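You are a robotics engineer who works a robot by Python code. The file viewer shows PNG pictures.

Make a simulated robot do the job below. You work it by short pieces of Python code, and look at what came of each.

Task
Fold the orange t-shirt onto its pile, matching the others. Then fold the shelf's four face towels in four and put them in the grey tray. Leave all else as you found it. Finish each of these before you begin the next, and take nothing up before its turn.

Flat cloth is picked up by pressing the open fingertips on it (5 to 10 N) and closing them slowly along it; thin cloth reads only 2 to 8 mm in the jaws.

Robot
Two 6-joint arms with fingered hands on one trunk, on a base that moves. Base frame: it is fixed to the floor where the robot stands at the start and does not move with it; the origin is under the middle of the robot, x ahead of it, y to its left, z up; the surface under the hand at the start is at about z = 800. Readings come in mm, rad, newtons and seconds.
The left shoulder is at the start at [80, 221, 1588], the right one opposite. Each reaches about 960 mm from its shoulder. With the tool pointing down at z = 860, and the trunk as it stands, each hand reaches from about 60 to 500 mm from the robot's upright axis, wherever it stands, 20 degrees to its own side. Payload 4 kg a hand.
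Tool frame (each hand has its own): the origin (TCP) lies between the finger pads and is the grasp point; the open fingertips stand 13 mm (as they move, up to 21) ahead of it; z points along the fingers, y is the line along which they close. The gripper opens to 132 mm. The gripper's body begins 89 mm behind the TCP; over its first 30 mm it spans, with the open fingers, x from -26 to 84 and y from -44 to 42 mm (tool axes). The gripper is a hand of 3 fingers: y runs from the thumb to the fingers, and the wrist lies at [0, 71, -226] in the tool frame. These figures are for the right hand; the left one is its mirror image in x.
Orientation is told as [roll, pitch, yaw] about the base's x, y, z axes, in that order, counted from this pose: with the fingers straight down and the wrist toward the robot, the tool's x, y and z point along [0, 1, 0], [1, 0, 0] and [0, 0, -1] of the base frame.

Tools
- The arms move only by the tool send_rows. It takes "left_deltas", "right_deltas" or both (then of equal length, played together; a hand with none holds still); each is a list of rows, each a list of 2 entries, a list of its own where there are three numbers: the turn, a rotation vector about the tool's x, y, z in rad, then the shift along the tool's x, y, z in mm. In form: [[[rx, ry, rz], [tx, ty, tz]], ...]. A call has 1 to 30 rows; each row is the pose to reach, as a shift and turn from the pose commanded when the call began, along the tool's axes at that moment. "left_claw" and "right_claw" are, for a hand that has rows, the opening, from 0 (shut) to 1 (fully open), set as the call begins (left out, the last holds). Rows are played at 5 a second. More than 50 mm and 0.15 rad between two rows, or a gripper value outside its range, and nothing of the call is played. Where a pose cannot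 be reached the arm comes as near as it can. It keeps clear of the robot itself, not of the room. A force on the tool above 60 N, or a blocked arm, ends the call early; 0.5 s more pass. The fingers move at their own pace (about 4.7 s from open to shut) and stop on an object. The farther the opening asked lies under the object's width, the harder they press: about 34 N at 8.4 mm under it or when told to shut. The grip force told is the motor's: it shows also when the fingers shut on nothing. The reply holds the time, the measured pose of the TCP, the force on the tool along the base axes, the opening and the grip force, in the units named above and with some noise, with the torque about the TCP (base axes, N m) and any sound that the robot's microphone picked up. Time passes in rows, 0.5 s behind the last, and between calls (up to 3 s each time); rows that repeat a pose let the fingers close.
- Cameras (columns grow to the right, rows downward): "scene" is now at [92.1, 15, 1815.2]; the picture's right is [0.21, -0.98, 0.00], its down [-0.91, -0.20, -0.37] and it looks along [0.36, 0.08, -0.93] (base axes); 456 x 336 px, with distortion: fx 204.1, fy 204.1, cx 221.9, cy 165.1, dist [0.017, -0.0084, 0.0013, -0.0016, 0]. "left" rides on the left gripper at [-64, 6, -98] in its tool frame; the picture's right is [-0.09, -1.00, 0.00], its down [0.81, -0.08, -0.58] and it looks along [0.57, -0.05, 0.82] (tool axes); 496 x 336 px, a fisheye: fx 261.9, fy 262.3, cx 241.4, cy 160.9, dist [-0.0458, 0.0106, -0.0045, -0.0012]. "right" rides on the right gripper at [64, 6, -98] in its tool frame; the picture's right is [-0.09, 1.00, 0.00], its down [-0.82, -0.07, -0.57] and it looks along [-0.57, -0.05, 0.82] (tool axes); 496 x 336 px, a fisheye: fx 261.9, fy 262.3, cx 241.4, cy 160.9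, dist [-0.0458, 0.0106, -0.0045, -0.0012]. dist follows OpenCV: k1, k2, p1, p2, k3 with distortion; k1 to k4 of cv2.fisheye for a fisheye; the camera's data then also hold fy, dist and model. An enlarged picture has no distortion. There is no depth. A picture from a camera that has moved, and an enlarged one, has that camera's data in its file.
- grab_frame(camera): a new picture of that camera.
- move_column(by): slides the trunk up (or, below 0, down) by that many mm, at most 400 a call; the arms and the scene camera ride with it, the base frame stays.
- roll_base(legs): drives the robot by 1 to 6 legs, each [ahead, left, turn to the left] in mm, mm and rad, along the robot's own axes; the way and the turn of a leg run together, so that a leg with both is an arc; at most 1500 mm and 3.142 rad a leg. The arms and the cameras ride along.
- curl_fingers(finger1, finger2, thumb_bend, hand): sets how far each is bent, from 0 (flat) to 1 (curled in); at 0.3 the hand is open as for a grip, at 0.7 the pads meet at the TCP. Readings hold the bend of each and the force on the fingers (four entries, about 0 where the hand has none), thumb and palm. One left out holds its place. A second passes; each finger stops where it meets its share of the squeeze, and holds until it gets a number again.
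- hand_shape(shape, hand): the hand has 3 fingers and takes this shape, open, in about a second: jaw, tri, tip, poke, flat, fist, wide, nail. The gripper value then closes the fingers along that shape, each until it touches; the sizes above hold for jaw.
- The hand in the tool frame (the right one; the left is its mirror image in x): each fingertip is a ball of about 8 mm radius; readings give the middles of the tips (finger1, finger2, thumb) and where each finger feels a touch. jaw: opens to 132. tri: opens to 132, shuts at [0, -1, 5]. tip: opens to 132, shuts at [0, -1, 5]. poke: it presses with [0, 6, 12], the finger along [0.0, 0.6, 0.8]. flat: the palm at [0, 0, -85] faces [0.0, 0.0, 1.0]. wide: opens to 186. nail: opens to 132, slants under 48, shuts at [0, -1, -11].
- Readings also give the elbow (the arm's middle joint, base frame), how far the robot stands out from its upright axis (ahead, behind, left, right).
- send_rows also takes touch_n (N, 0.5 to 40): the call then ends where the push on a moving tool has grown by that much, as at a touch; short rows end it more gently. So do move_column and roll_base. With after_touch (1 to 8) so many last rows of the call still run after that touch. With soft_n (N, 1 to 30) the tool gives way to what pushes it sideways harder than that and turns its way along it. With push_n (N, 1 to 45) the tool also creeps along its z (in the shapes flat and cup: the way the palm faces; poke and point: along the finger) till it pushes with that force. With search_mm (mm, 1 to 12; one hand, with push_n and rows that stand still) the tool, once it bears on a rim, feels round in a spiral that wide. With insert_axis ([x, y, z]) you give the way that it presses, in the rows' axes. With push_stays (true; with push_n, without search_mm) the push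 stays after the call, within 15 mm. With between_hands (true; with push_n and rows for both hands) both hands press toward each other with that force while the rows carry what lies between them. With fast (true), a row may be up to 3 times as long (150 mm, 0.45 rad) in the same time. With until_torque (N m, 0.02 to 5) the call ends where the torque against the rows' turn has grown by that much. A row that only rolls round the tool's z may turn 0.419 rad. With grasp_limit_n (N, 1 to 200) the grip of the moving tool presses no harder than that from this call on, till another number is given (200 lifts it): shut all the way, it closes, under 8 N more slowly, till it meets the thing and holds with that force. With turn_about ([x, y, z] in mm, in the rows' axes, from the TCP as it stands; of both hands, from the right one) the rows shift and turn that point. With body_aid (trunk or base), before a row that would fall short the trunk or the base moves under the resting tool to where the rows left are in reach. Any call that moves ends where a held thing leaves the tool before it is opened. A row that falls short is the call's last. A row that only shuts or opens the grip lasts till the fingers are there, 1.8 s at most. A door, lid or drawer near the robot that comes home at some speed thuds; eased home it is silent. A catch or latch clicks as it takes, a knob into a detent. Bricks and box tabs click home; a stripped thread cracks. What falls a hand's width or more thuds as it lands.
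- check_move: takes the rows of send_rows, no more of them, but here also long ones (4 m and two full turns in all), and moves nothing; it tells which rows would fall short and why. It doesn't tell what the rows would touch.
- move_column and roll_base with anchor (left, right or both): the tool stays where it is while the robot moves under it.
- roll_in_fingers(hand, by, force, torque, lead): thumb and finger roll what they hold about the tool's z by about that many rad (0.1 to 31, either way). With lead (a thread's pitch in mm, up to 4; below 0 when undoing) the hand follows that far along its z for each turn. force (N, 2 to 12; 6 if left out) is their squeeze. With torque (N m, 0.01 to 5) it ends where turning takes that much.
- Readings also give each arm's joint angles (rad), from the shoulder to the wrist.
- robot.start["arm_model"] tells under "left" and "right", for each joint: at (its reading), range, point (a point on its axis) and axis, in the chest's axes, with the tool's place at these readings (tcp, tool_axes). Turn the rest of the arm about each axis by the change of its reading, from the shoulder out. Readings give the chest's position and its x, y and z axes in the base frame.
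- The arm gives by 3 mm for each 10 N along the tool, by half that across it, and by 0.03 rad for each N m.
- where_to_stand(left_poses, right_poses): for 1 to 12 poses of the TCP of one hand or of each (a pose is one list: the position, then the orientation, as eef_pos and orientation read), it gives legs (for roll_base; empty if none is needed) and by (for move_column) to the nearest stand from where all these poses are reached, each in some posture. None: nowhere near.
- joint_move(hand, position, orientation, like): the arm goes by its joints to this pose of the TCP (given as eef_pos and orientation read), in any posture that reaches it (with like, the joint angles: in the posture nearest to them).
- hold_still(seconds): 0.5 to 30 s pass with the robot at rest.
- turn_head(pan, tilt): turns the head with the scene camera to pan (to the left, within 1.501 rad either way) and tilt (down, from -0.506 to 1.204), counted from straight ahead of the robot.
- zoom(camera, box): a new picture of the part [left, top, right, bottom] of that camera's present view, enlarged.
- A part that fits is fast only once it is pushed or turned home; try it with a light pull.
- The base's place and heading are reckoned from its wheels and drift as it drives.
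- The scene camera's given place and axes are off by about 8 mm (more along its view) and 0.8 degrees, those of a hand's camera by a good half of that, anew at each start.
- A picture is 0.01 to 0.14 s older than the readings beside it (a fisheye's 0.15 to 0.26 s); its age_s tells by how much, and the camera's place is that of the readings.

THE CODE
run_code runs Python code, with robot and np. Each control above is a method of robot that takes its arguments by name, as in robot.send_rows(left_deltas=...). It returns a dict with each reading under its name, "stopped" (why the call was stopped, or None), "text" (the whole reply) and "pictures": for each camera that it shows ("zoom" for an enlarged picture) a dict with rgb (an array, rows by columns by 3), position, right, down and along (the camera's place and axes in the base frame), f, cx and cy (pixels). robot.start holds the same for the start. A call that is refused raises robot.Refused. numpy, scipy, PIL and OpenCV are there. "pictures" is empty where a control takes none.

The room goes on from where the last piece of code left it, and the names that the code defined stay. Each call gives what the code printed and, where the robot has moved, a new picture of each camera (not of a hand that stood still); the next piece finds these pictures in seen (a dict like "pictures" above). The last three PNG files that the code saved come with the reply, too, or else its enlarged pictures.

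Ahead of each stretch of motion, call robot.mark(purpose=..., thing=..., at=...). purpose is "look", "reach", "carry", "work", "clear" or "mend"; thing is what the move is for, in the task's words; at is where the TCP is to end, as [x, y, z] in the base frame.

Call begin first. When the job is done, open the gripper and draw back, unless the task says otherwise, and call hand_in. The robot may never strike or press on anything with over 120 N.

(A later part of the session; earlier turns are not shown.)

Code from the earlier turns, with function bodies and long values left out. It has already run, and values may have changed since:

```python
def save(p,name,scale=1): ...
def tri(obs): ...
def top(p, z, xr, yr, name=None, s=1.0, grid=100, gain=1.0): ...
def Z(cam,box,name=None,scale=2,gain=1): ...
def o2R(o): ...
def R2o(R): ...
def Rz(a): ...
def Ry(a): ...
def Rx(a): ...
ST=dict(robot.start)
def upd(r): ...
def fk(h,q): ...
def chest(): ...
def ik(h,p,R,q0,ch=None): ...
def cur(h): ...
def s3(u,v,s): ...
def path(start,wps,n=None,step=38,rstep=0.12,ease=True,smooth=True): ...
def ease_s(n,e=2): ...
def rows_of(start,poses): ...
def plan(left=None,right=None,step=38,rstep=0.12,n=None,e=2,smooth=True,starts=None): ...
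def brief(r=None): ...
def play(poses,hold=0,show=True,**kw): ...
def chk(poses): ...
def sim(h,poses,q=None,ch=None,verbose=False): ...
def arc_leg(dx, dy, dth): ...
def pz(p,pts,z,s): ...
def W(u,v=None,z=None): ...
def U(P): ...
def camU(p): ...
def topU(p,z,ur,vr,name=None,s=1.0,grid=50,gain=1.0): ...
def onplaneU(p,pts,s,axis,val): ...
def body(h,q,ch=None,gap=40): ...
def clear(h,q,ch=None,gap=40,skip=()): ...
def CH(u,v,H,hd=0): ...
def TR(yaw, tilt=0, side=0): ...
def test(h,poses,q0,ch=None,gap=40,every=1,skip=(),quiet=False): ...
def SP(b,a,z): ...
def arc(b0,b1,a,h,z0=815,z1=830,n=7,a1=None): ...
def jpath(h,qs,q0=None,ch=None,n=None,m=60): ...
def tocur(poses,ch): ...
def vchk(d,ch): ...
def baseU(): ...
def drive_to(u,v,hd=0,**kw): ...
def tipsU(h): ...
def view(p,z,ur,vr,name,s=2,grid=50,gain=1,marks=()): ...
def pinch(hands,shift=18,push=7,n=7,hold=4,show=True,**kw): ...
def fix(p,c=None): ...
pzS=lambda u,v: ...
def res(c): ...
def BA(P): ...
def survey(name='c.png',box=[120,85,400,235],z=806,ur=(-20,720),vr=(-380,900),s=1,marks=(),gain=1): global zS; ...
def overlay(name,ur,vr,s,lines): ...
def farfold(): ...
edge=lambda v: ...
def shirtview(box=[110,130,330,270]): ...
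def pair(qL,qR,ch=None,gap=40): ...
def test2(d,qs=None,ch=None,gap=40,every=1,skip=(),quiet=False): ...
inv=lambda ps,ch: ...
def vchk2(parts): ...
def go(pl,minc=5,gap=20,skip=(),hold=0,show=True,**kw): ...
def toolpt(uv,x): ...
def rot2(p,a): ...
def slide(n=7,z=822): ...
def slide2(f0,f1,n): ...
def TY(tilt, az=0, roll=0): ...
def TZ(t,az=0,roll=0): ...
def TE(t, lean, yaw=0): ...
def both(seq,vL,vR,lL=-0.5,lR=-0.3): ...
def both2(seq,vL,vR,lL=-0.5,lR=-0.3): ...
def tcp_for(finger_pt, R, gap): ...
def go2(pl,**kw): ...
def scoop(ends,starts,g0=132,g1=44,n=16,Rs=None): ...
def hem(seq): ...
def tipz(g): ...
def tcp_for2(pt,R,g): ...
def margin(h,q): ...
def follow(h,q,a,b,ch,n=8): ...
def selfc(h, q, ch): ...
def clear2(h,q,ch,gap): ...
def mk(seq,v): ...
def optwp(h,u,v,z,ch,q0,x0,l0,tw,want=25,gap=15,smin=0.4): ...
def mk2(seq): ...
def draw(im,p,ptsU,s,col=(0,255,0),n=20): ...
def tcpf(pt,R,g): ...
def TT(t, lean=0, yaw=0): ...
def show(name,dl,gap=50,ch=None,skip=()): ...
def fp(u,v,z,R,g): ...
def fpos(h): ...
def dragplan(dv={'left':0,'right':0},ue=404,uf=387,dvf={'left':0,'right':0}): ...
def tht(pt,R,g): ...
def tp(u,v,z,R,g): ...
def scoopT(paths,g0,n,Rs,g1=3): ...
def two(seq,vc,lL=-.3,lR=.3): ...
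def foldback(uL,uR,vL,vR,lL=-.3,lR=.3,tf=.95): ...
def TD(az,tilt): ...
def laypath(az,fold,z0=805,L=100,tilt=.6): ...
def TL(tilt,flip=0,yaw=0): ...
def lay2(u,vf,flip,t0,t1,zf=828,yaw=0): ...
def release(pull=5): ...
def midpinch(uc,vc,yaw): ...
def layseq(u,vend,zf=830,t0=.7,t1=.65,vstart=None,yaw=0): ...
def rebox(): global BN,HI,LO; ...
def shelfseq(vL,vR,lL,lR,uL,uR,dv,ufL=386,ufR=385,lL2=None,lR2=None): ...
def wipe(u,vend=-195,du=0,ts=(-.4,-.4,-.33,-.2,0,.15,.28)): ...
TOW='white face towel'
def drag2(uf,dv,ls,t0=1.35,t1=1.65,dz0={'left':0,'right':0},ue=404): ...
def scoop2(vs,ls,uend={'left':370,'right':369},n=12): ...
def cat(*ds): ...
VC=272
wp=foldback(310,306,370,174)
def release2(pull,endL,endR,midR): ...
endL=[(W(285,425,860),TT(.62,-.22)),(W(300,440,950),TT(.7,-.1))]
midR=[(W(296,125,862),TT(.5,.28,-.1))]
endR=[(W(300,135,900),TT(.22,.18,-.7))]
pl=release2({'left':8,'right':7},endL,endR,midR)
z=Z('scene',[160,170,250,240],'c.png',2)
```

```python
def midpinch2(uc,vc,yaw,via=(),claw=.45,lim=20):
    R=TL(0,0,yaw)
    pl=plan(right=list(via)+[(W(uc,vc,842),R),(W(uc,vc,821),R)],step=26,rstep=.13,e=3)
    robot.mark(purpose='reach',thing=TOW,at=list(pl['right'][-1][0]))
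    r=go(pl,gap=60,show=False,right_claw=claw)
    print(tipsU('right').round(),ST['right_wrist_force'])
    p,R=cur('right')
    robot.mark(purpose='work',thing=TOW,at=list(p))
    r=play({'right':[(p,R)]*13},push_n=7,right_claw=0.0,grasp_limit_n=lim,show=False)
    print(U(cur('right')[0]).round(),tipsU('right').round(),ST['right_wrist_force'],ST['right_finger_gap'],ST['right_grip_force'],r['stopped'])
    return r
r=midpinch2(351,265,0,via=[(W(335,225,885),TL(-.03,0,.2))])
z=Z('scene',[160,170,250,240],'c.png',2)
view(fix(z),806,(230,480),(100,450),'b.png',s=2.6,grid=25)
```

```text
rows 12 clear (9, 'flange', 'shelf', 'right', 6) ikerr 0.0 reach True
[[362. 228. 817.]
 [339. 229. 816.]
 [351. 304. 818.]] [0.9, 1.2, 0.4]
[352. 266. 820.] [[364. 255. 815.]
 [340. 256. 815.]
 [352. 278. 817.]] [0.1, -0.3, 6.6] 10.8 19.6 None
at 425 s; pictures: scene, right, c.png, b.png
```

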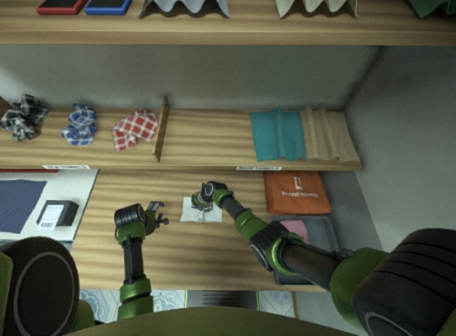

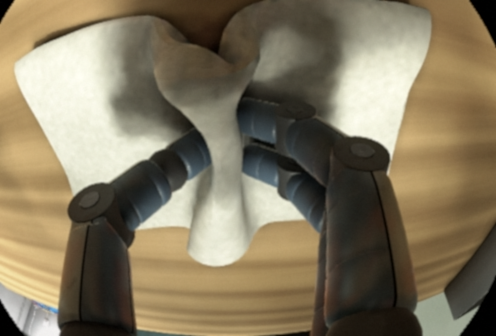

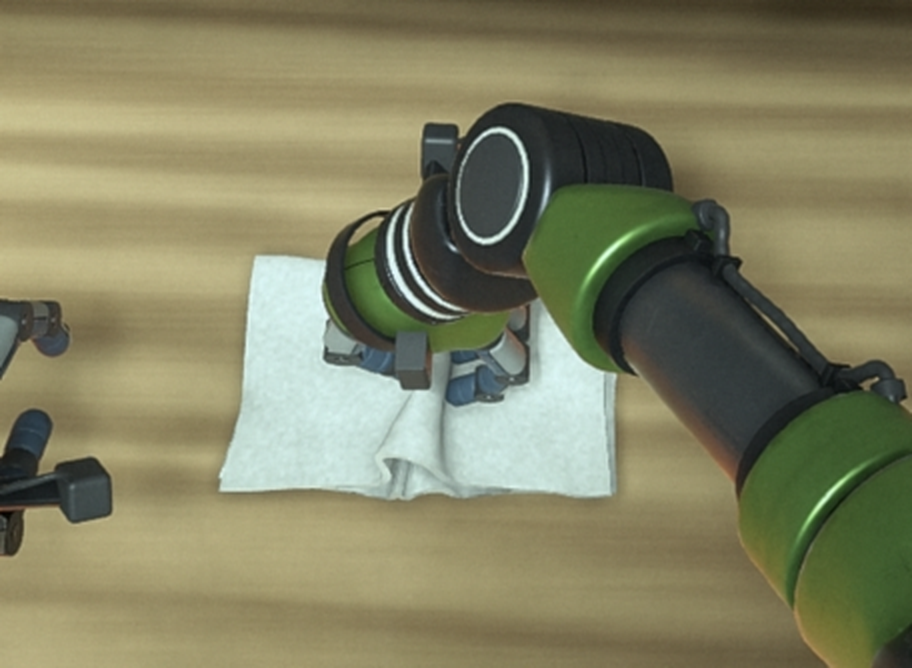

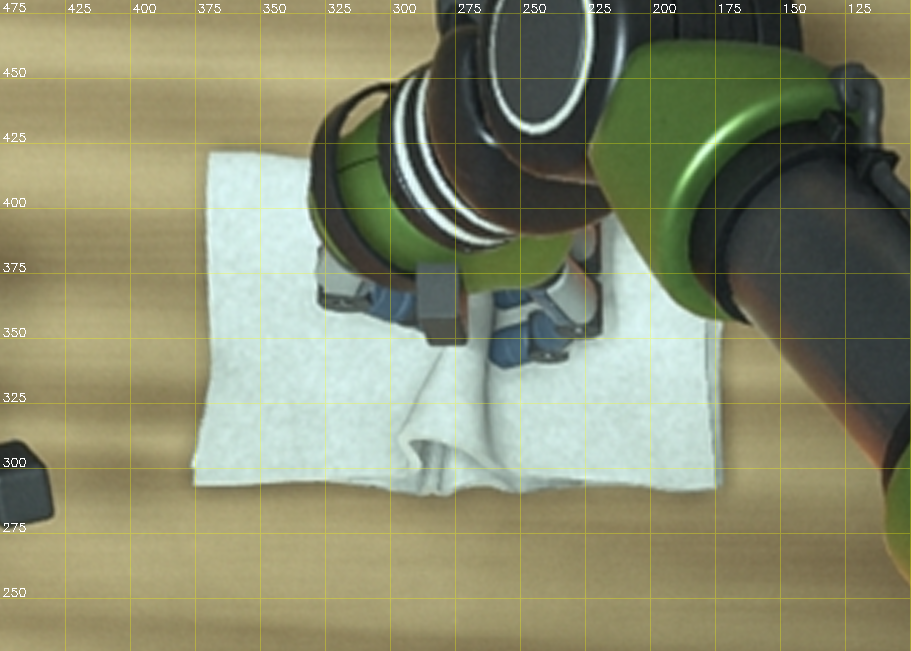

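```python
wp=[(W(350,266,870),TL(0)),(W(343,264,935),TL(0)),(W(300,240,975),TL(-.08)),(W(210,195,990),TL(-.25)),(W(135,165,985),TL(-.38))]
pl=plan(right=wp,step=25,e=3)
test('right',pl['right'],ST['right_joint angles'],gap=10,every=3)
robot.mark(purpose='carry',thing=TOW,at=list(W(102,-192,835)))
r=go2(pl,gap=10,minc=3,show=False)
print(U(cur('right')[0]).round(),ST['right_finger_gap'])
z=Z('scene',[185,205,275,275],'c.png',2)
```

```text
[352. 266. 826.] [-0.59  0.28  0.86  0.78 -0.86  1.73] err 0.0 (34, 'wrist', 'shelf')
   [349. 266. 880.] [-0.6   0.18  1.17  0.67 -1.02  1.91] err 0.0 (9, 'flange', 'shelf')
   [336. 261. 948.] [-0.59  0.09  1.48  0.63 -1.19  2.04] err 0.0 (4, 'wrist', 'shelf')
   [279. 229. 981.] [-0.56 -0.12  1.78  0.72 -1.24  2.04] err 0.0 (54, 'cam', 'shelf')
   [213. 196. 990.] [-0.5  -0.35  1.96  0.86 -1.2   1.92] err 0.0 (107, 'cam', 'shelf')
   [152. 171. 987.] [-0.44 -0.55  2.04  1.03 -1.15  1.73] err 0.0 (160, 'upper', 'right')
   [135. 165. 985.] [-0.42 -0.6   2.04  1.08 -1.14  1.66] err 0.0 (156, 'upper', 'right')
right max err 0.0 worst (-3, 'wrist', 'shelf') max jump 0.12
rows 18 clear (-3, 'wrist', 'shelf', 'right', 5) ikerr 0.0 reach True
Traceback (most recent call last):
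  File "code194", line 5, in <module>
    r=go2(pl,gap=10,minc=3,show=False)
  File "code72", line 8, in go2
    return go(pl,**kw) if first else go(pl,**{k:v for k,v in kw.items() if not k.endswith('_claw')})
           ~~^^^^^^^^^
  File "code38", line 12, in go
    if not ok or w[0]<minc: raise RuntimeError('not played')
                            ^^^^^^^^^^^^^^^^^^^^^^^^^^^^^^^^
RuntimeError: not played
at 425 s; pictures: scene
```

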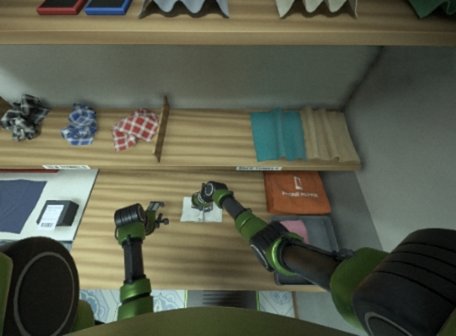

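```python
wp=[(W(336,266,838),TL(0)),(W(330,265,880),TL(0)),(W(326,263,938),TL(0)),(W(285,236,976),TL(-.08)),(W(210,195,990),TL(-.25)),(W(135,165,985),TL(-.38))]
pl=plan(right=wp,step=25,e=3)
r=go2(pl,gap=10,minc=8,show=False)
print(U(cur('right')[0]).round(),ST['right_finger_gap'])
z=Z('scene',[185,215,275,285],'c.png',2)
```

```text
rows 18 clear (13, 'wrist', 'shelf', 'right', 5) ikerr 0.0 reach True
[133. 164. 982.] 9.7
at 430 s; pictures: scene, right, c.png
```

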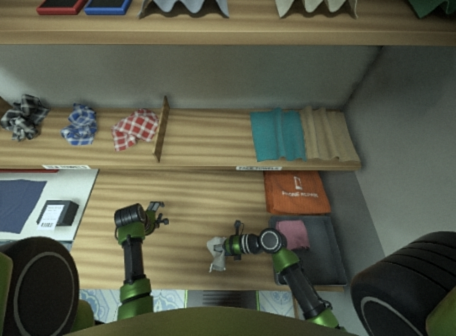

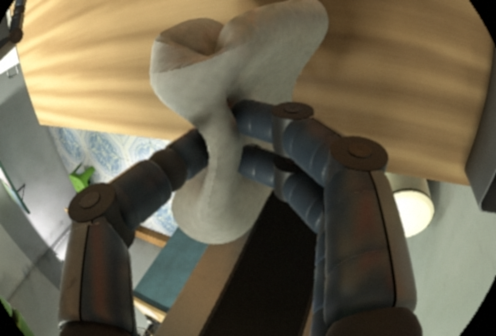

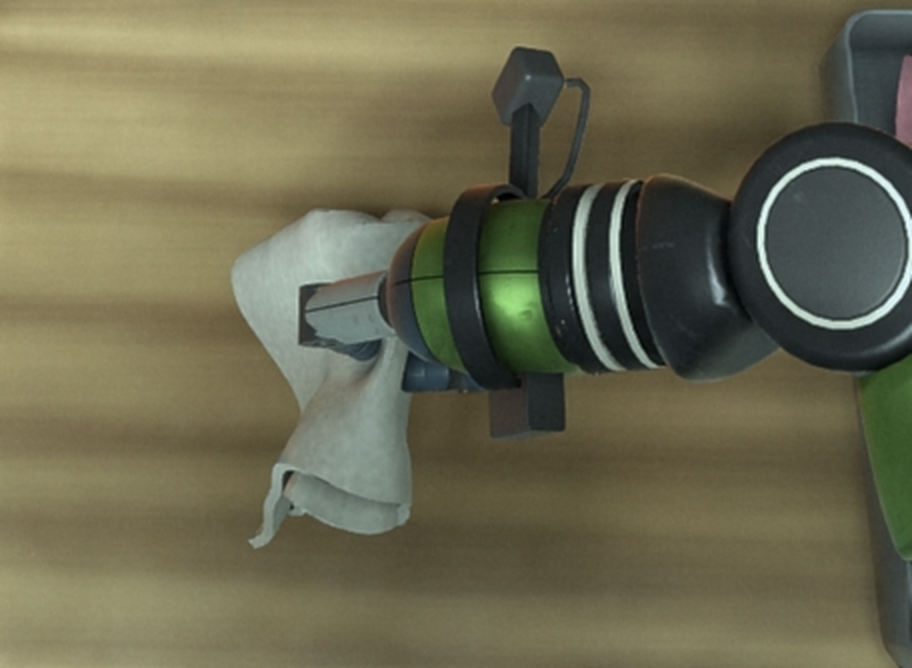

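```python
b=baseU()
r=upd(robot.roll_base(legs=[[-82-b[0],45-b[1],0]])); print(baseU(),r['stopped'],U(cur('right')[0]).round(),U(cur('left')[0]).round())
z=Z('scene',[195,200,325,296],'c.png',2)
view(fix(z),866,(0,330),(-360,100),'b.png',s=2,grid=25)
```

```text
[-86.4333833   45.20033464   0.004     ] None [138.  36. 982.] [304. 312. 950.]
at 433 s; pictures: scene, right, left, c.png, b.png
```

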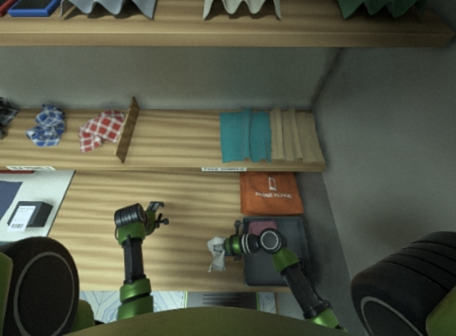

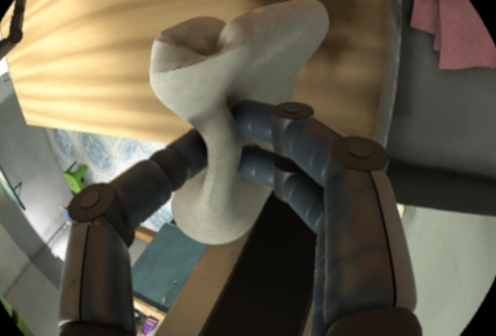

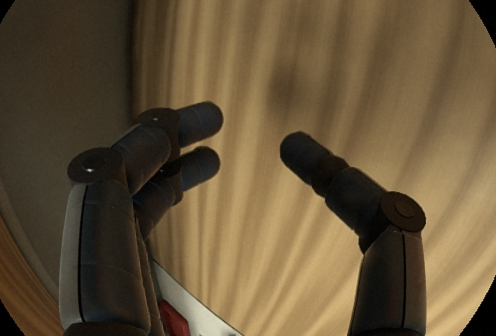

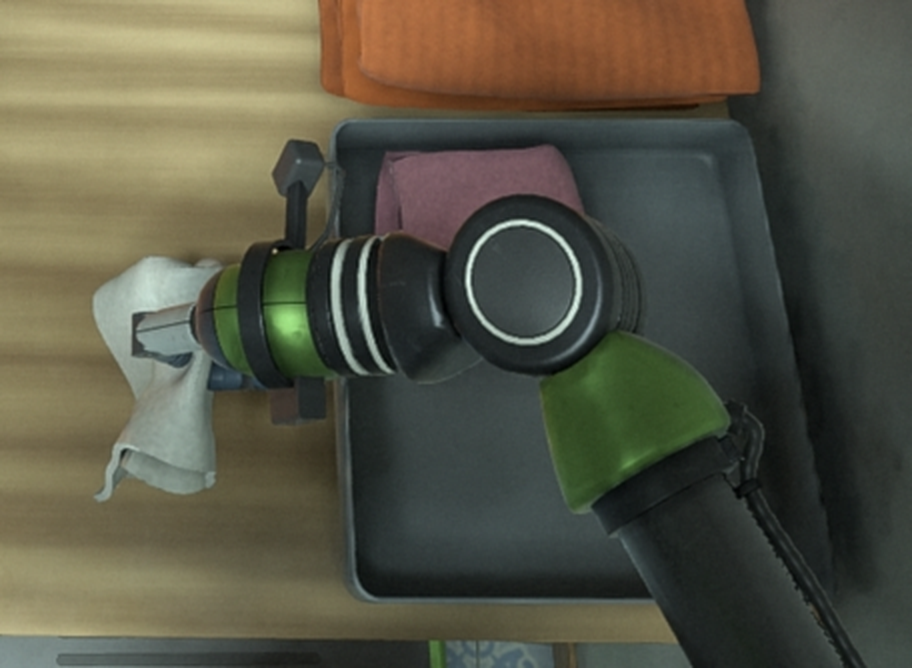

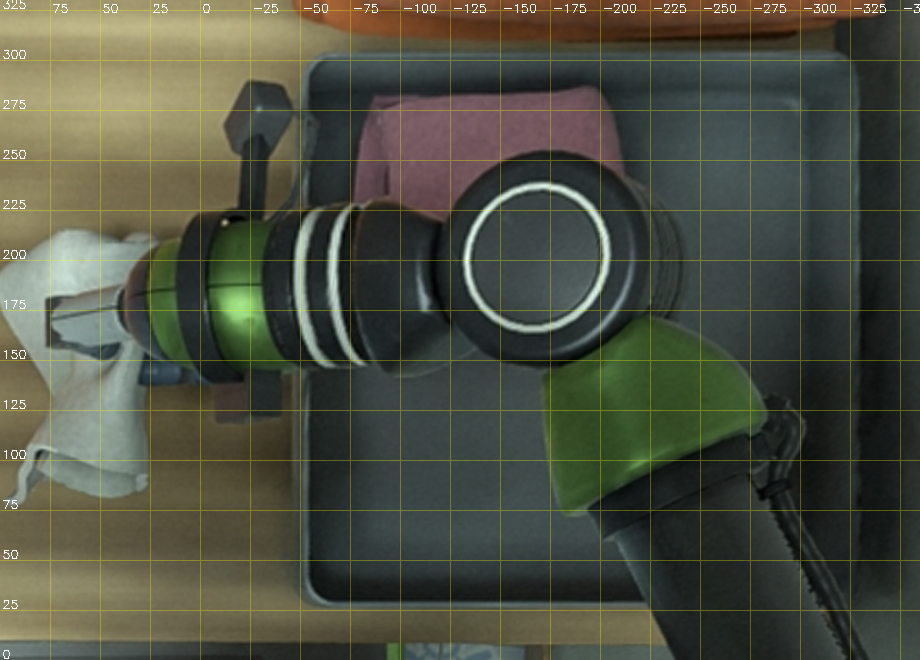

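```python
wp=[(W(u,v,z),TL(t)) for u,v,z,t in ((112,6,952,-.38),(106,-28,935,-.33),(104,-68,918,-.2),(104,-113,886,-.02),(104,-158,853,.12),(104,-190,836,.2))]
pl=plan(right=wp,step=17,rstep=.08,e=2)
robot.mark(purpose='carry',thing=TOW,at=list(wp[-1][0]))
r=go2(pl,gap=10,minc=8,show=False)
print(U(cur('right')[0]).round(),ST['right_finger_gap'],ST['right_wrist_force'])
z=Z('scene',[235,200,325,290],'c.png',2)
r=robot.grab_frame(camera='right'); save(r['pictures']['right'],'b.png',2)
```

```text
rows 19 clear (27, 'fing', 'trayL', 'right', 10) ikerr 0.0 reach False
right hand would fall short: row 17, 18, 19 (row 17: the arm would meet the robot's body; short by 16.0 mm and 0.035 rad; no clear posture reaches the last pose from here; it does with the base 100.0 mm ahead and 0.0 to the left; it does with the tool turned by [-0.227, -0.14, 0.035] rad about the b
Traceback (most recent call last):
  File "code197", line 4, in <module>
    r=go2(pl,gap=10,minc=8,show=False)
  File "code72", line 8, in go2
    return go(pl,**kw) if first else go(pl,**{k:v for k,v in kw.items() if not k.endswith('_claw')})
           ~~^^^^^^^^^
  File "code38", line 12, in go
    if not ok or w[0]<minc: raise RuntimeError('not played')
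                            ^^^^^^^^^^^^^^^^^^^^^^^^^^^^^^^^
RuntimeError: not played
at 433 s; pictures: scene
```

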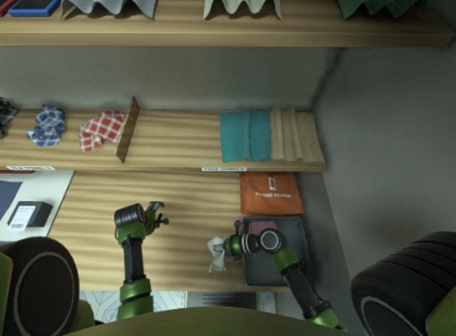

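```python
wp=[(W(u,v,z),TL(t)) for u,v,z,t in ((112,6,952,-.38),(106,-28,935,-.33),(104,-68,918,-.2),(104,-113,886,0),(104,-158,854,.16),(104,-190,838,.28))]
pl=plan(right=wp,step=17,rstep=.08,e=2)
r=go2(pl,gap=10,minc=8,show=False)
print(U(cur('right')[0]).round(),ST['right_finger_gap'],ST['right_wrist_force'],ST['right_joint angles'],tipsU('right').round())
z=Z('scene',[235,200,325,290],'c.png',2)
r=robot.grab_frame(camera='right'); save(r['pictures']['right'],'b.png',2)
```

```text
rows 19 clear (27, 'fing', 'trayL', 'right', 10) ikerr 0.0 reach True
[ 104. -191.  839.] 9.4 [0.7, 0.8, 0.6] [0.204, -0.621, 0.0, 1.759, 0.435, -1.253, 1.21] [[ 116. -202.  837.]
 [  92. -202.  837.]
 [ 105. -182.  834.]]
at 438 s; pictures: scene, right, c.png, b.png
```

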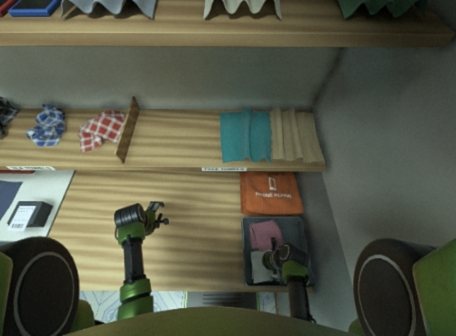

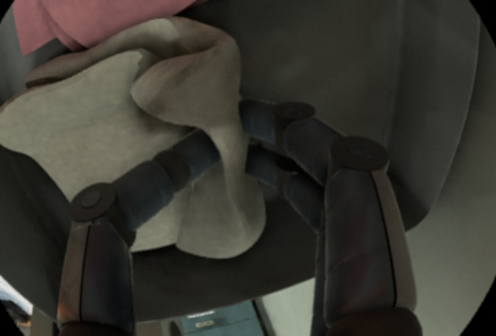

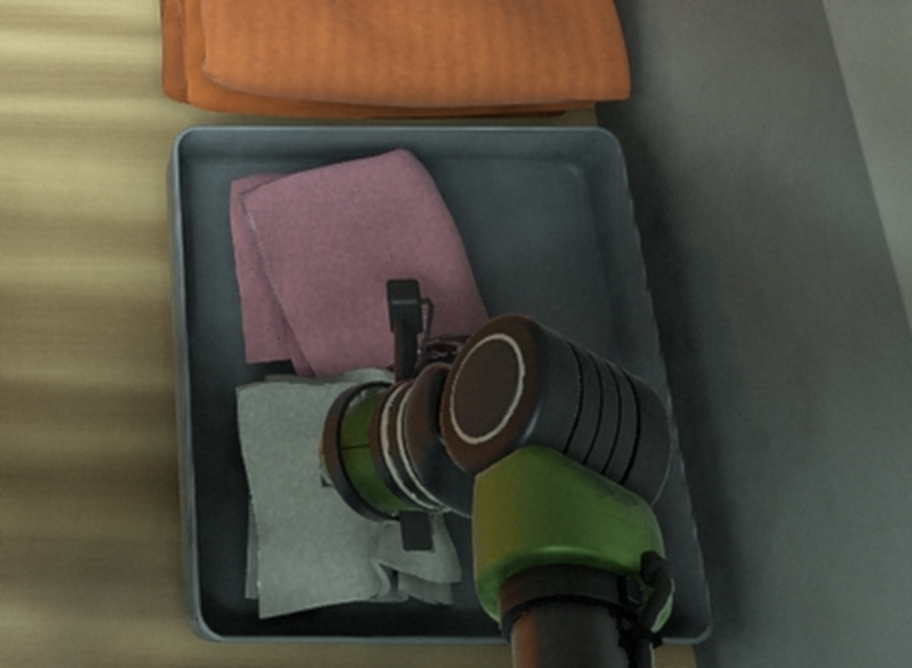

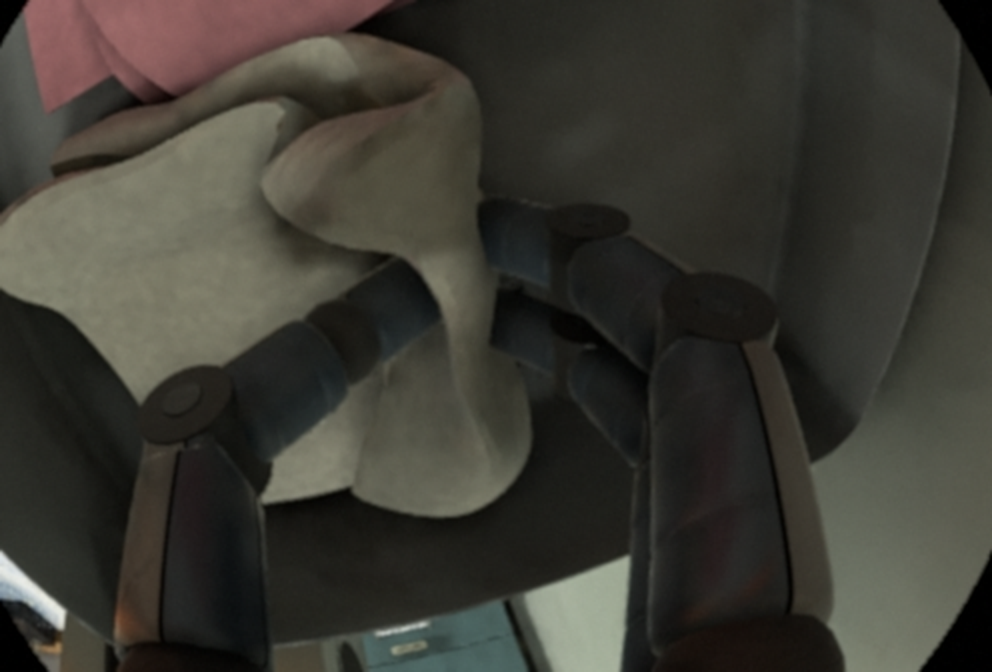

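```python
seq=[(105,-183,836,.29,15),(105,-186,839,.31,20),(105,-192,842,.36,26),(105,-200,843,.41,31),(105,-209,843,.46,37),(105,-218,843,.51,42),(105,-226,847,.55,46),(105,-231,858,.57,52),(108,-230,882,.56,58),(120,-222,912,.5,63),(145,-208,938,.4,70),(170,-196,952,.3,70),(180,-192,956,.26,70)]
pl={'right':[tp(u,v,z,TL(t),g) for u,v,z,t,g in seq]}
robot.mark(purpose='clear',thing=TOW,at=list(pl['right'][-1][0]))
r=go2(pl,gap=55,minc=3,right_claw=.53,show=False)
print(U(cur('right')[0]).round(), ST['right_wrist_force'],ST['right_finger_gap'])
z=Z('scene',[235,200,325,290],'a.png',2)
r=robot.grab_frame(camera='right'); save(r['pictures']['right'],'b.png',2)
```

```text
rows 13 clear (24, 'wrist', 'right', 'right', 12) ikerr 0.0 reach False
right hand would fall short: row 10, 11, 12, 13 (row 10: the arm would meet the robot's body; short by 17.0 mm and 0.035 rad; no clear posture reaches the last pose from here; it does with the base 0.0 mm ahead and 100.0 to the left; it does with the tool turned by [0.262, -0.052, 0.0] rad about the
Traceback (most recent call last):
  File "code199", line 4, in <module>
    r=go2(pl,gap=55,minc=3,right_claw=.53,show=False)
  File "code72", line 8, in go2
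    return go(pl,**kw) if first else go(pl,**{k:v for k,v in kw.items() if not k.endswith('_claw')})
           ~~^^^^^^^^^
  File "code38", line 12, in go
    if not ok or w[0]<minc: raise RuntimeError('not played')
                            ^^^^^^^^^^^^^^^^^^^^^^^^^^^^^^^^
RuntimeError: not played
at 438 s; pictures: scene
```

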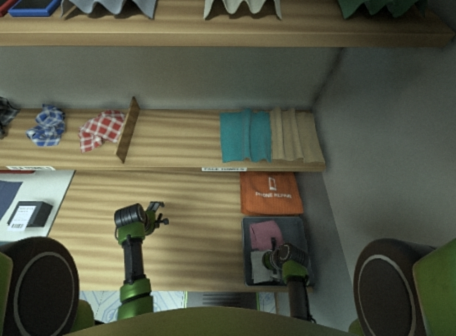

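```python
seq=[(105,-183,836,.29,15),(105,-186,839,.31,20),(105,-192,842,.36,26),(105,-200,843,.41,31),(105,-209,843,.46,37),(105,-218,843,.51,42),(105,-226,847,.55,46),(105,-230,858,.58,52),(108,-224,882,.56,58),(120,-203,912,.49,63),(142,-176,938,.38,70),(165,-153,952,.27,70),(175,-143,956,.22,70)]
pl={'right':[tp(u,v,z,TL(t),g) for u,v,z,t,g in seq]}
r=go2(pl,gap=55,minc=3,right_claw=.53,show=False)
print(U(cur('right')[0]).round(), ST['right_wrist_force'],ST['right_finger_gap'])
z=Z('scene',[235,200,325,290],'a.png',2)
r=robot.grab_frame(camera='right'); save(r['pictures']['right'],'b.png',2)
```

```text
rows 13 clear (38, 'fing', 'trayR', 'right', 6) ikerr 0.0 reach True
[ 175. -185.  969.] [0.3, 0.0, -0.3] 69.9
at 442 s; pictures: scene, right, a.png, b.png
```

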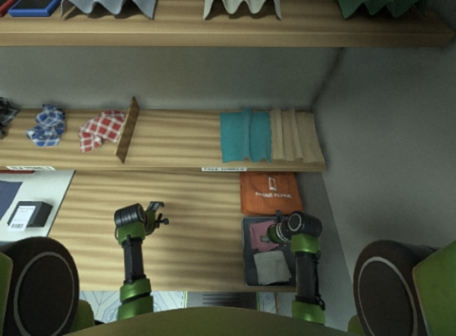

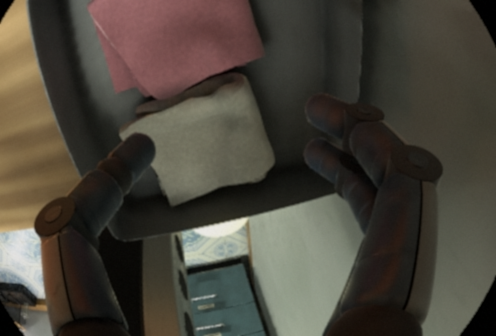

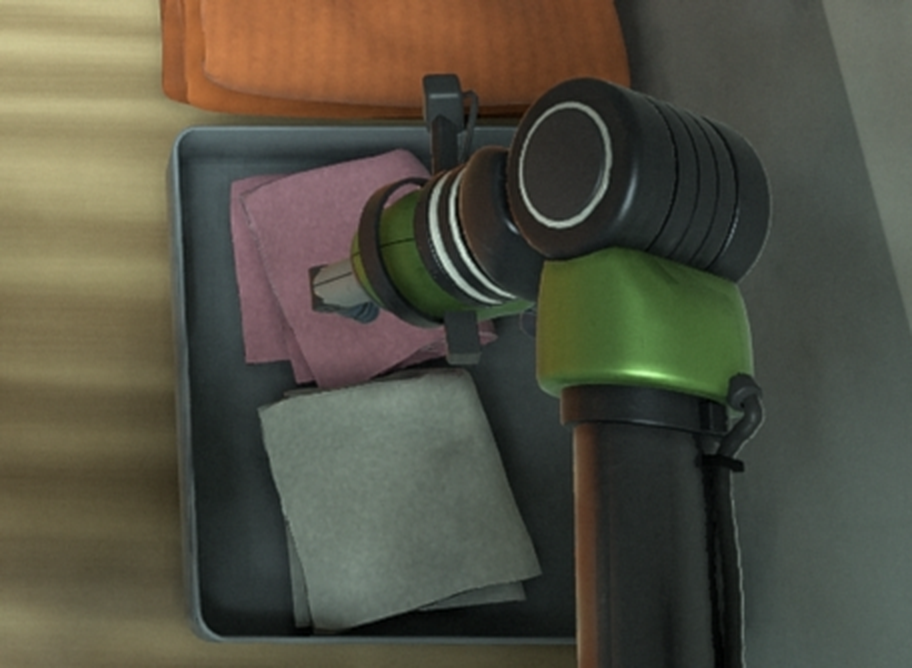

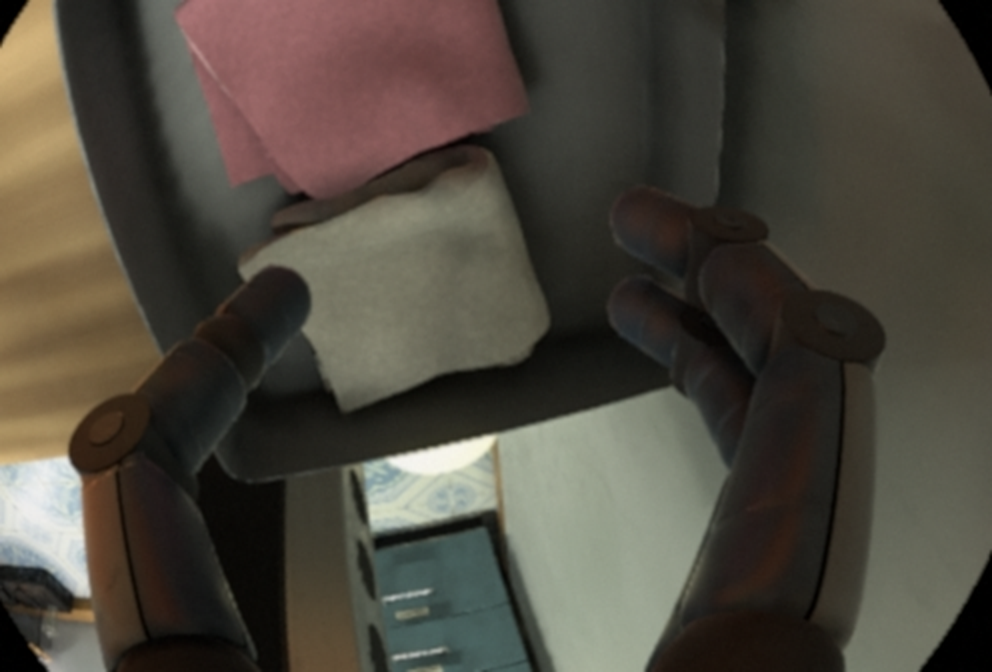

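```python
z=Z('scene',[243,240,305,290],'a.png',2,gain=1.4)
z2=Z('right',[70,0,300,220],'b.png',2,gain=1.7)
z3=Z('scene',[235,205,325,295])
view(fix(z3),815,(10,320),(-350,-40),'c.png',s=3,grid=25,gain=1.4)
```

```text
at 442 s; pictures: a.png, b.png, c.png
```

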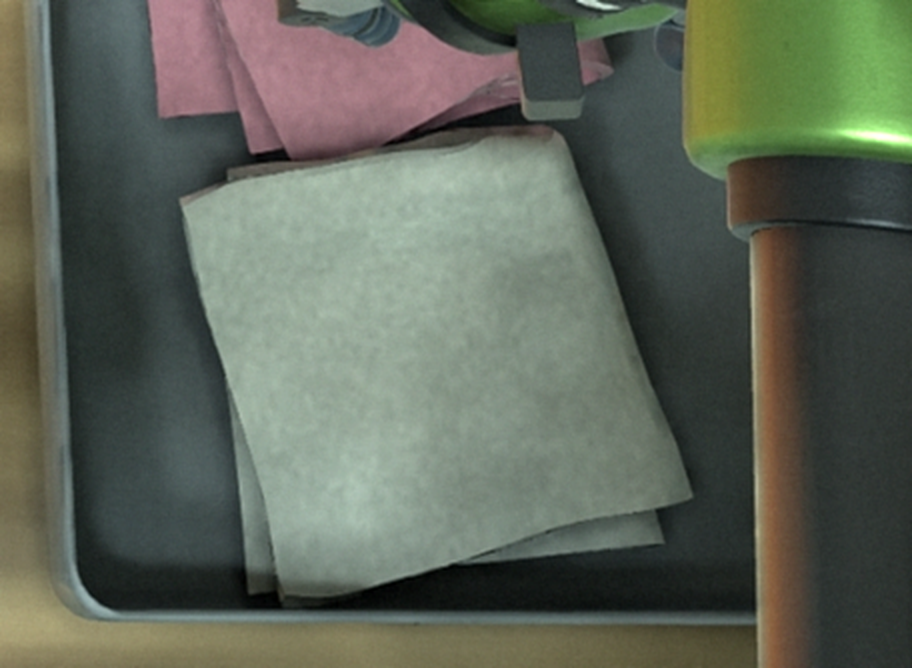

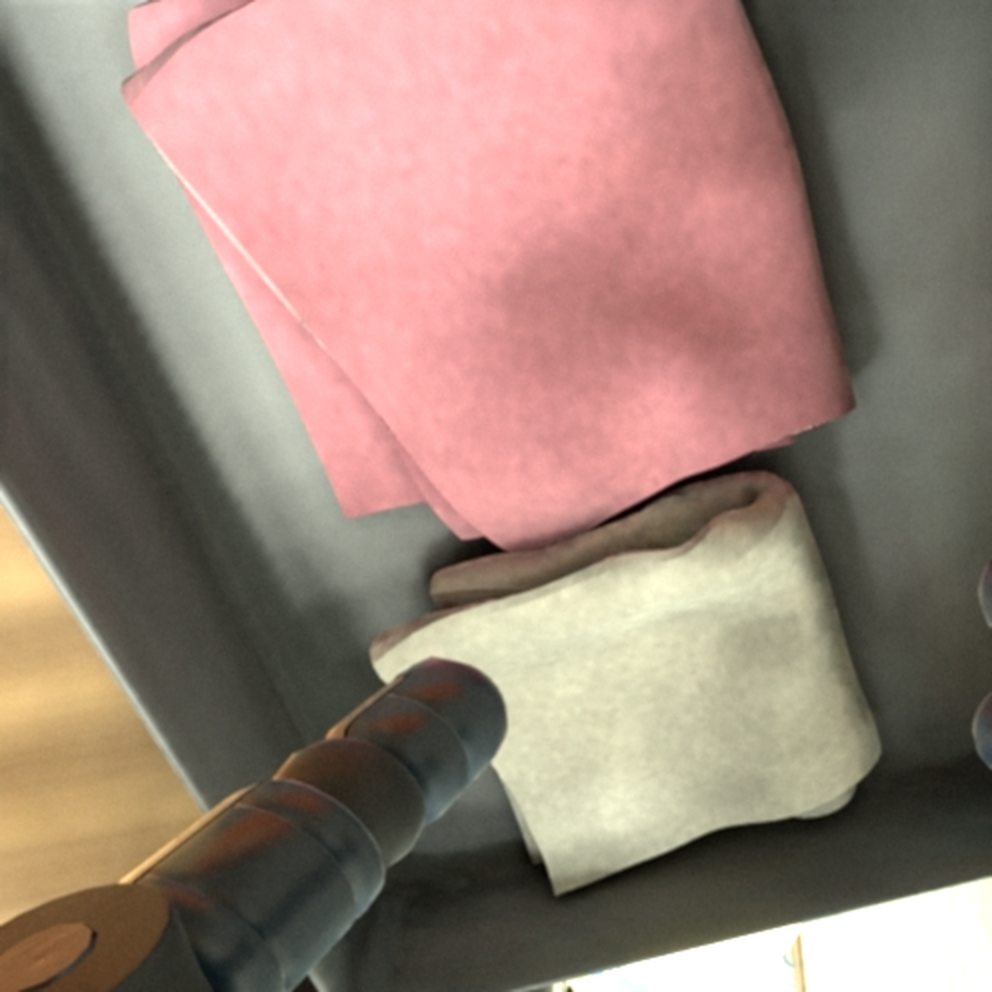

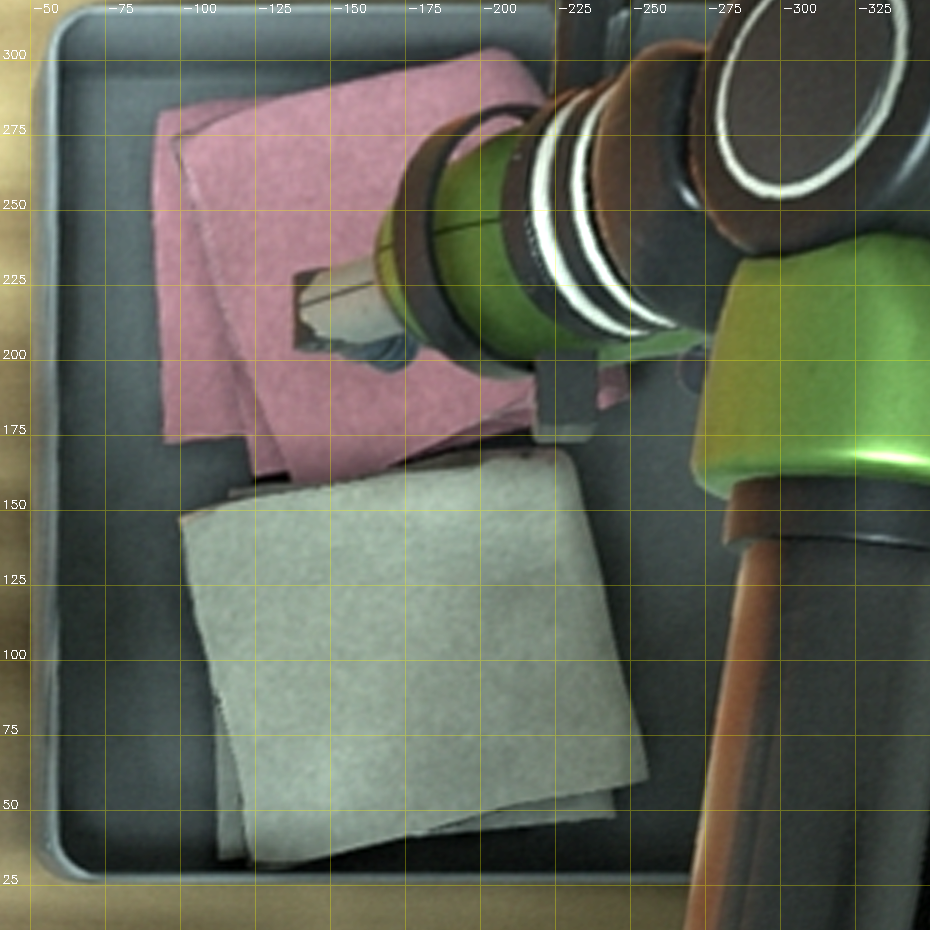

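```python
zs=fix(Z('scene',[243,218,285,260],'a.png',2,gain=1.3))
zh=Z('right',[40,0,280,130],None)
view(zh,820,(130,320),(-270,-50),'b.png',s=4,grid=25,gain=1.6)
view(zs,820,(130,320),(-270,-50),'c.png',s=4,grid=25,gain=1.3)
```

```text
at 442 s; pictures: a.png, b.png, c.png
```

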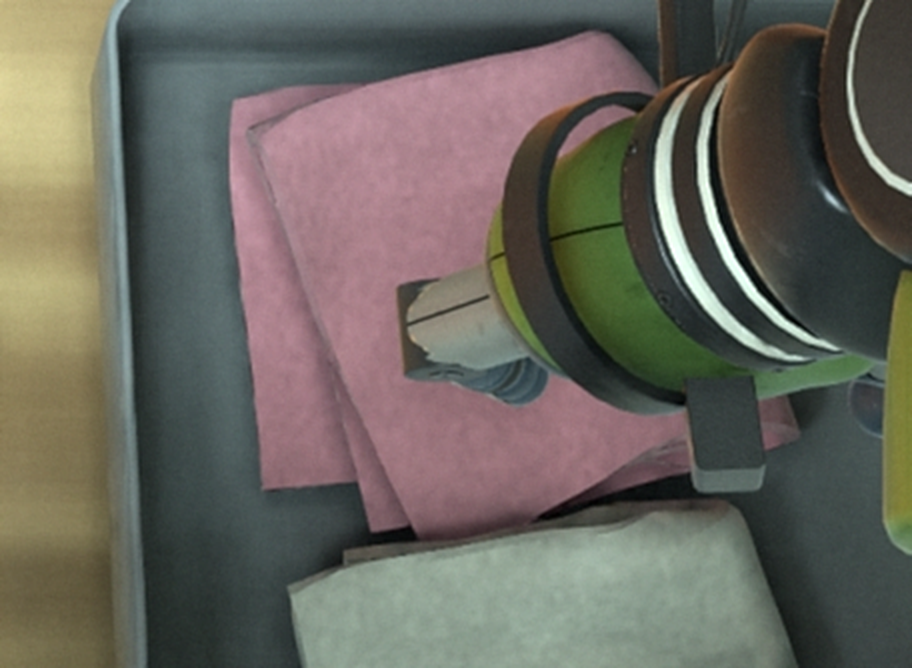

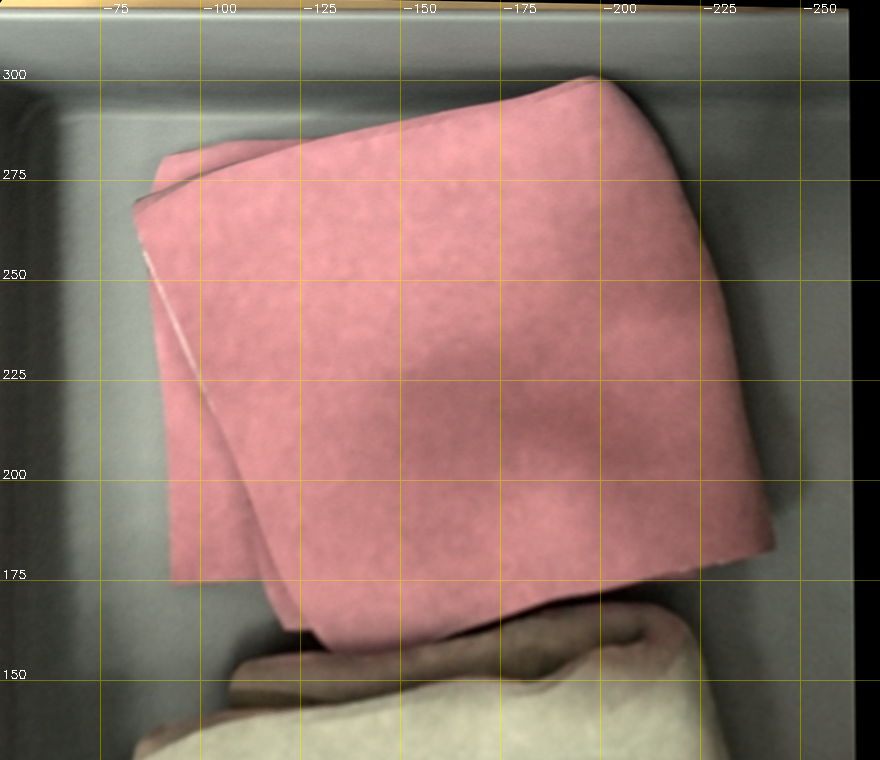

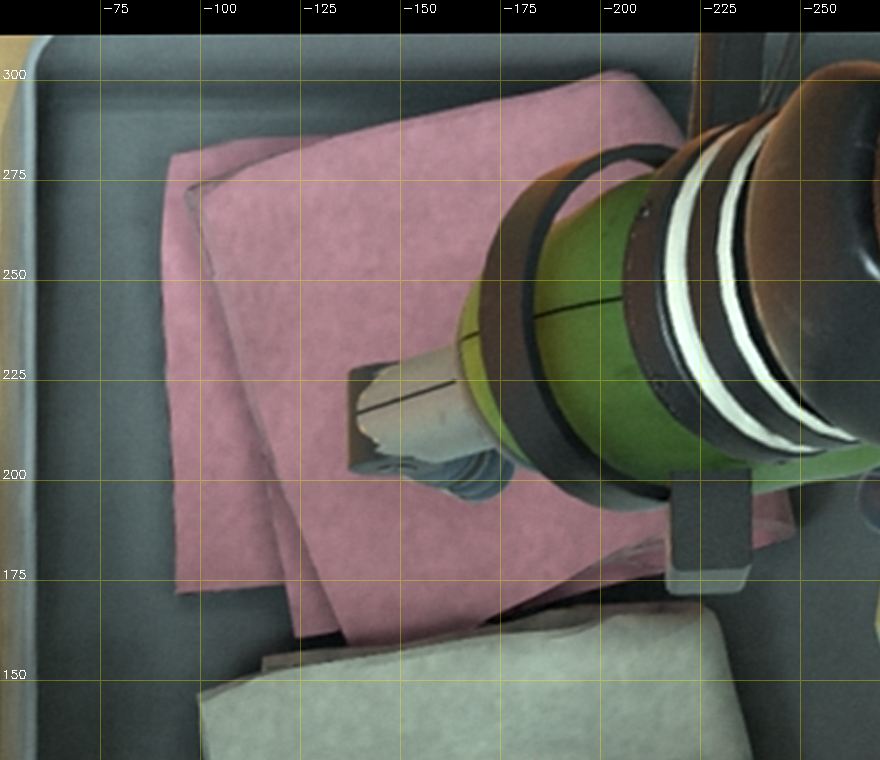

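```python
TOW='pink face towel'
R=TL(0,0,.33)
pl=plan(right=[(W(198,-160,900),TL(.06,0,.24)),(W(203,-151,852),R),(W(203,-151,832),R)],step=20,rstep=.08,e=3)
robot.mark(purpose='mend',thing=TOW,at=list(pl['right'][-1][0]))
r=go(pl,gap=40,show=False,right_claw=.18)
print(tipsU('right').round(),ST['right_wrist_force'],ST['right_finger_gap'],ST['right_joint angles'])
p,R=cur('right')
r=play({'right':[(p,R)]*4},push_n=5,show=False)
print(tipsU('right').round(),ST['right_wrist_force'])
p,R=cur('right')
r=play({'right':[(p,R)]*6},push_n=5,right_claw=0.0,grasp_limit_n=15,show=False)
print(U(cur('right')[0]).round(),tipsU('right').round(),ST['right_wrist_force'],ST['right_finger_gap'],ST['right_grip_force'],r['stopped'])
z=Z('scene',[235,205,305,270],'a.png',2,gain=1.3)
r=robot.grab_frame(camera='right'); save(r['pictures']['right'],'b.png',2)
```

```text
rows 11 clear (47, 'cam', 'trayF', 'right', 10) ikerr 0.0 reach True
[[ 221. -165.  828.]
 [ 198. -173.  827.]
 [ 196. -131.  828.]] [0.7, 0.9, 2.4] 23.5 [0.187, -0.307, 0.0, 1.529, 0.595, -1.606, 0.958]
[[ 221. -166.  826.]
 [ 198. -174.  826.]
 [ 196. -131.  827.]] [0.0, 0.9, 3.8]
[ 204. -151.  831.] [[ 218. -155.  825.]
 [ 195. -162.  825.]
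 [ 201. -144.  827.]] [1.1, 1.0, 4.8] 0.0 14.9 None
at 448 s; pictures: scene, right, a.png, b.png
```

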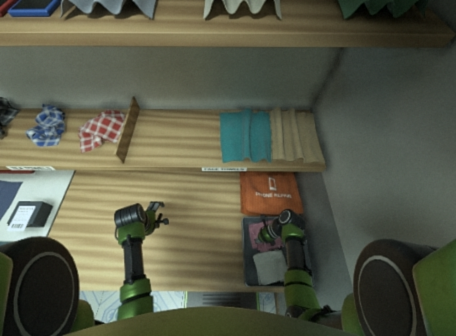

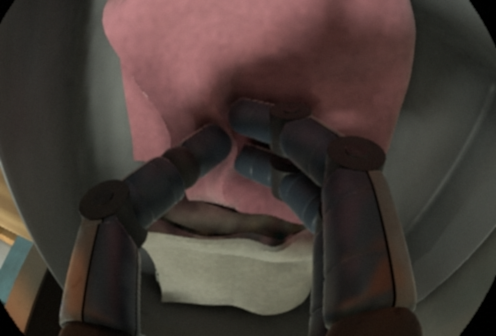

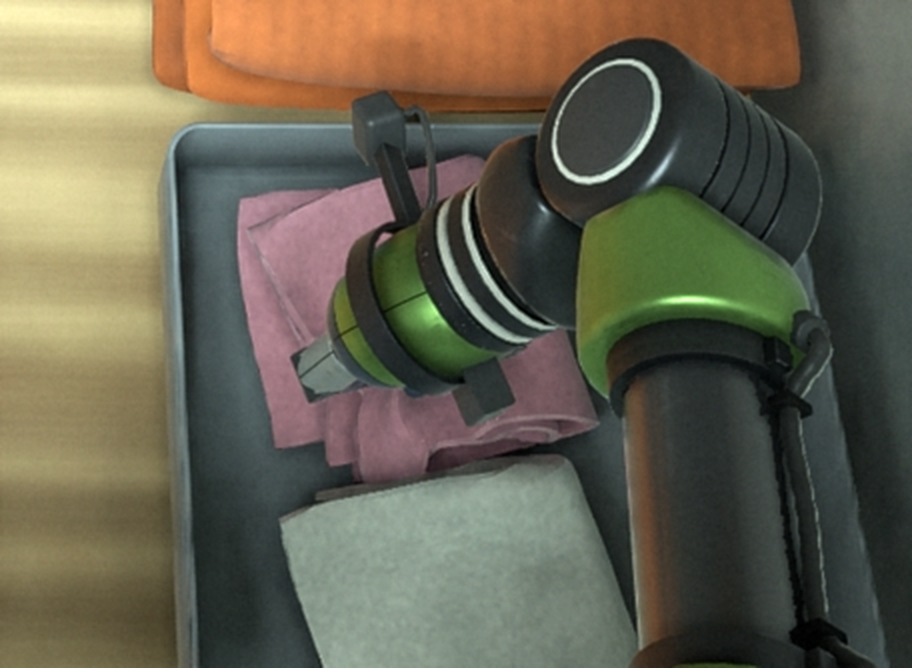

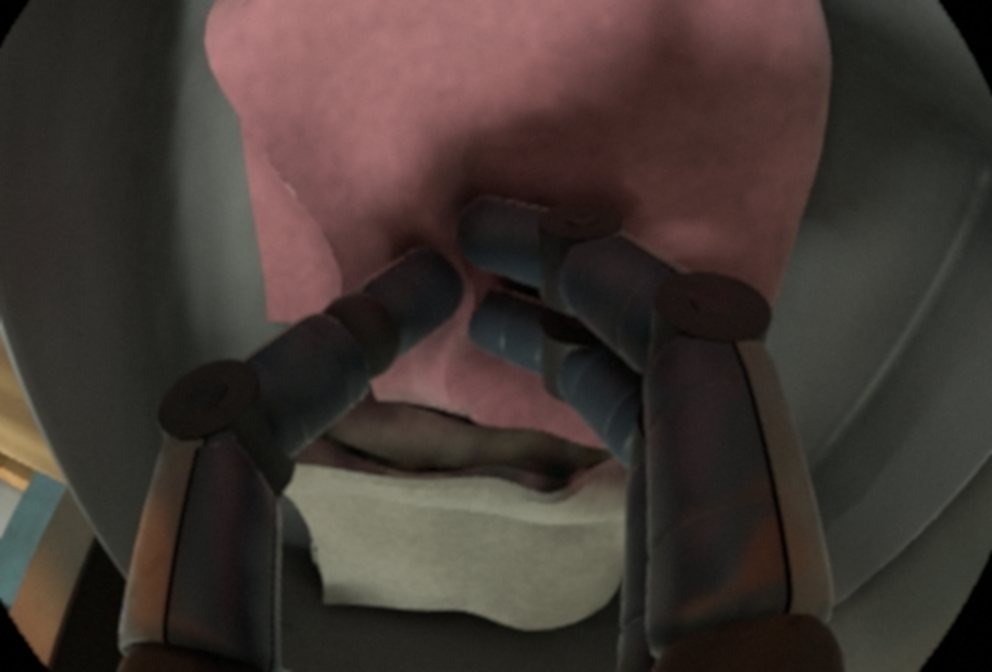

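```python
pl=plan(right=[(W(204,-149,845),TL(0,0,.3)),(W(205,-143,858),TL(-.03,0,.24))],n=4)
r=go2(pl,gap=5,show=False)
print(U(cur('right')[0]).round(),tipsU('right').round(),ST['right_wrist_force'],ST['right_finger_gap'],ST['right_grip_force'],r['stopped'])
z=Z('scene',[235,205,305,270],'a.png',2,gain=1.3)
r=robot.grab_frame(camera='right'); save(r['pictures']['right'],'b.png',2)
```

```text
rows 4 clear (51, 'cam', 'trayF', 'right', 0) ikerr 0.0 reach True
[ 204. -143.  857.] [[ 218. -149.  851.]
 [ 195. -155.  851.]
 [ 202. -136.  853.]] [0.7, 1.1, -1.1] 0.0 15.2 None
at 449 s; pictures: scene, right, a.png, b.png
```

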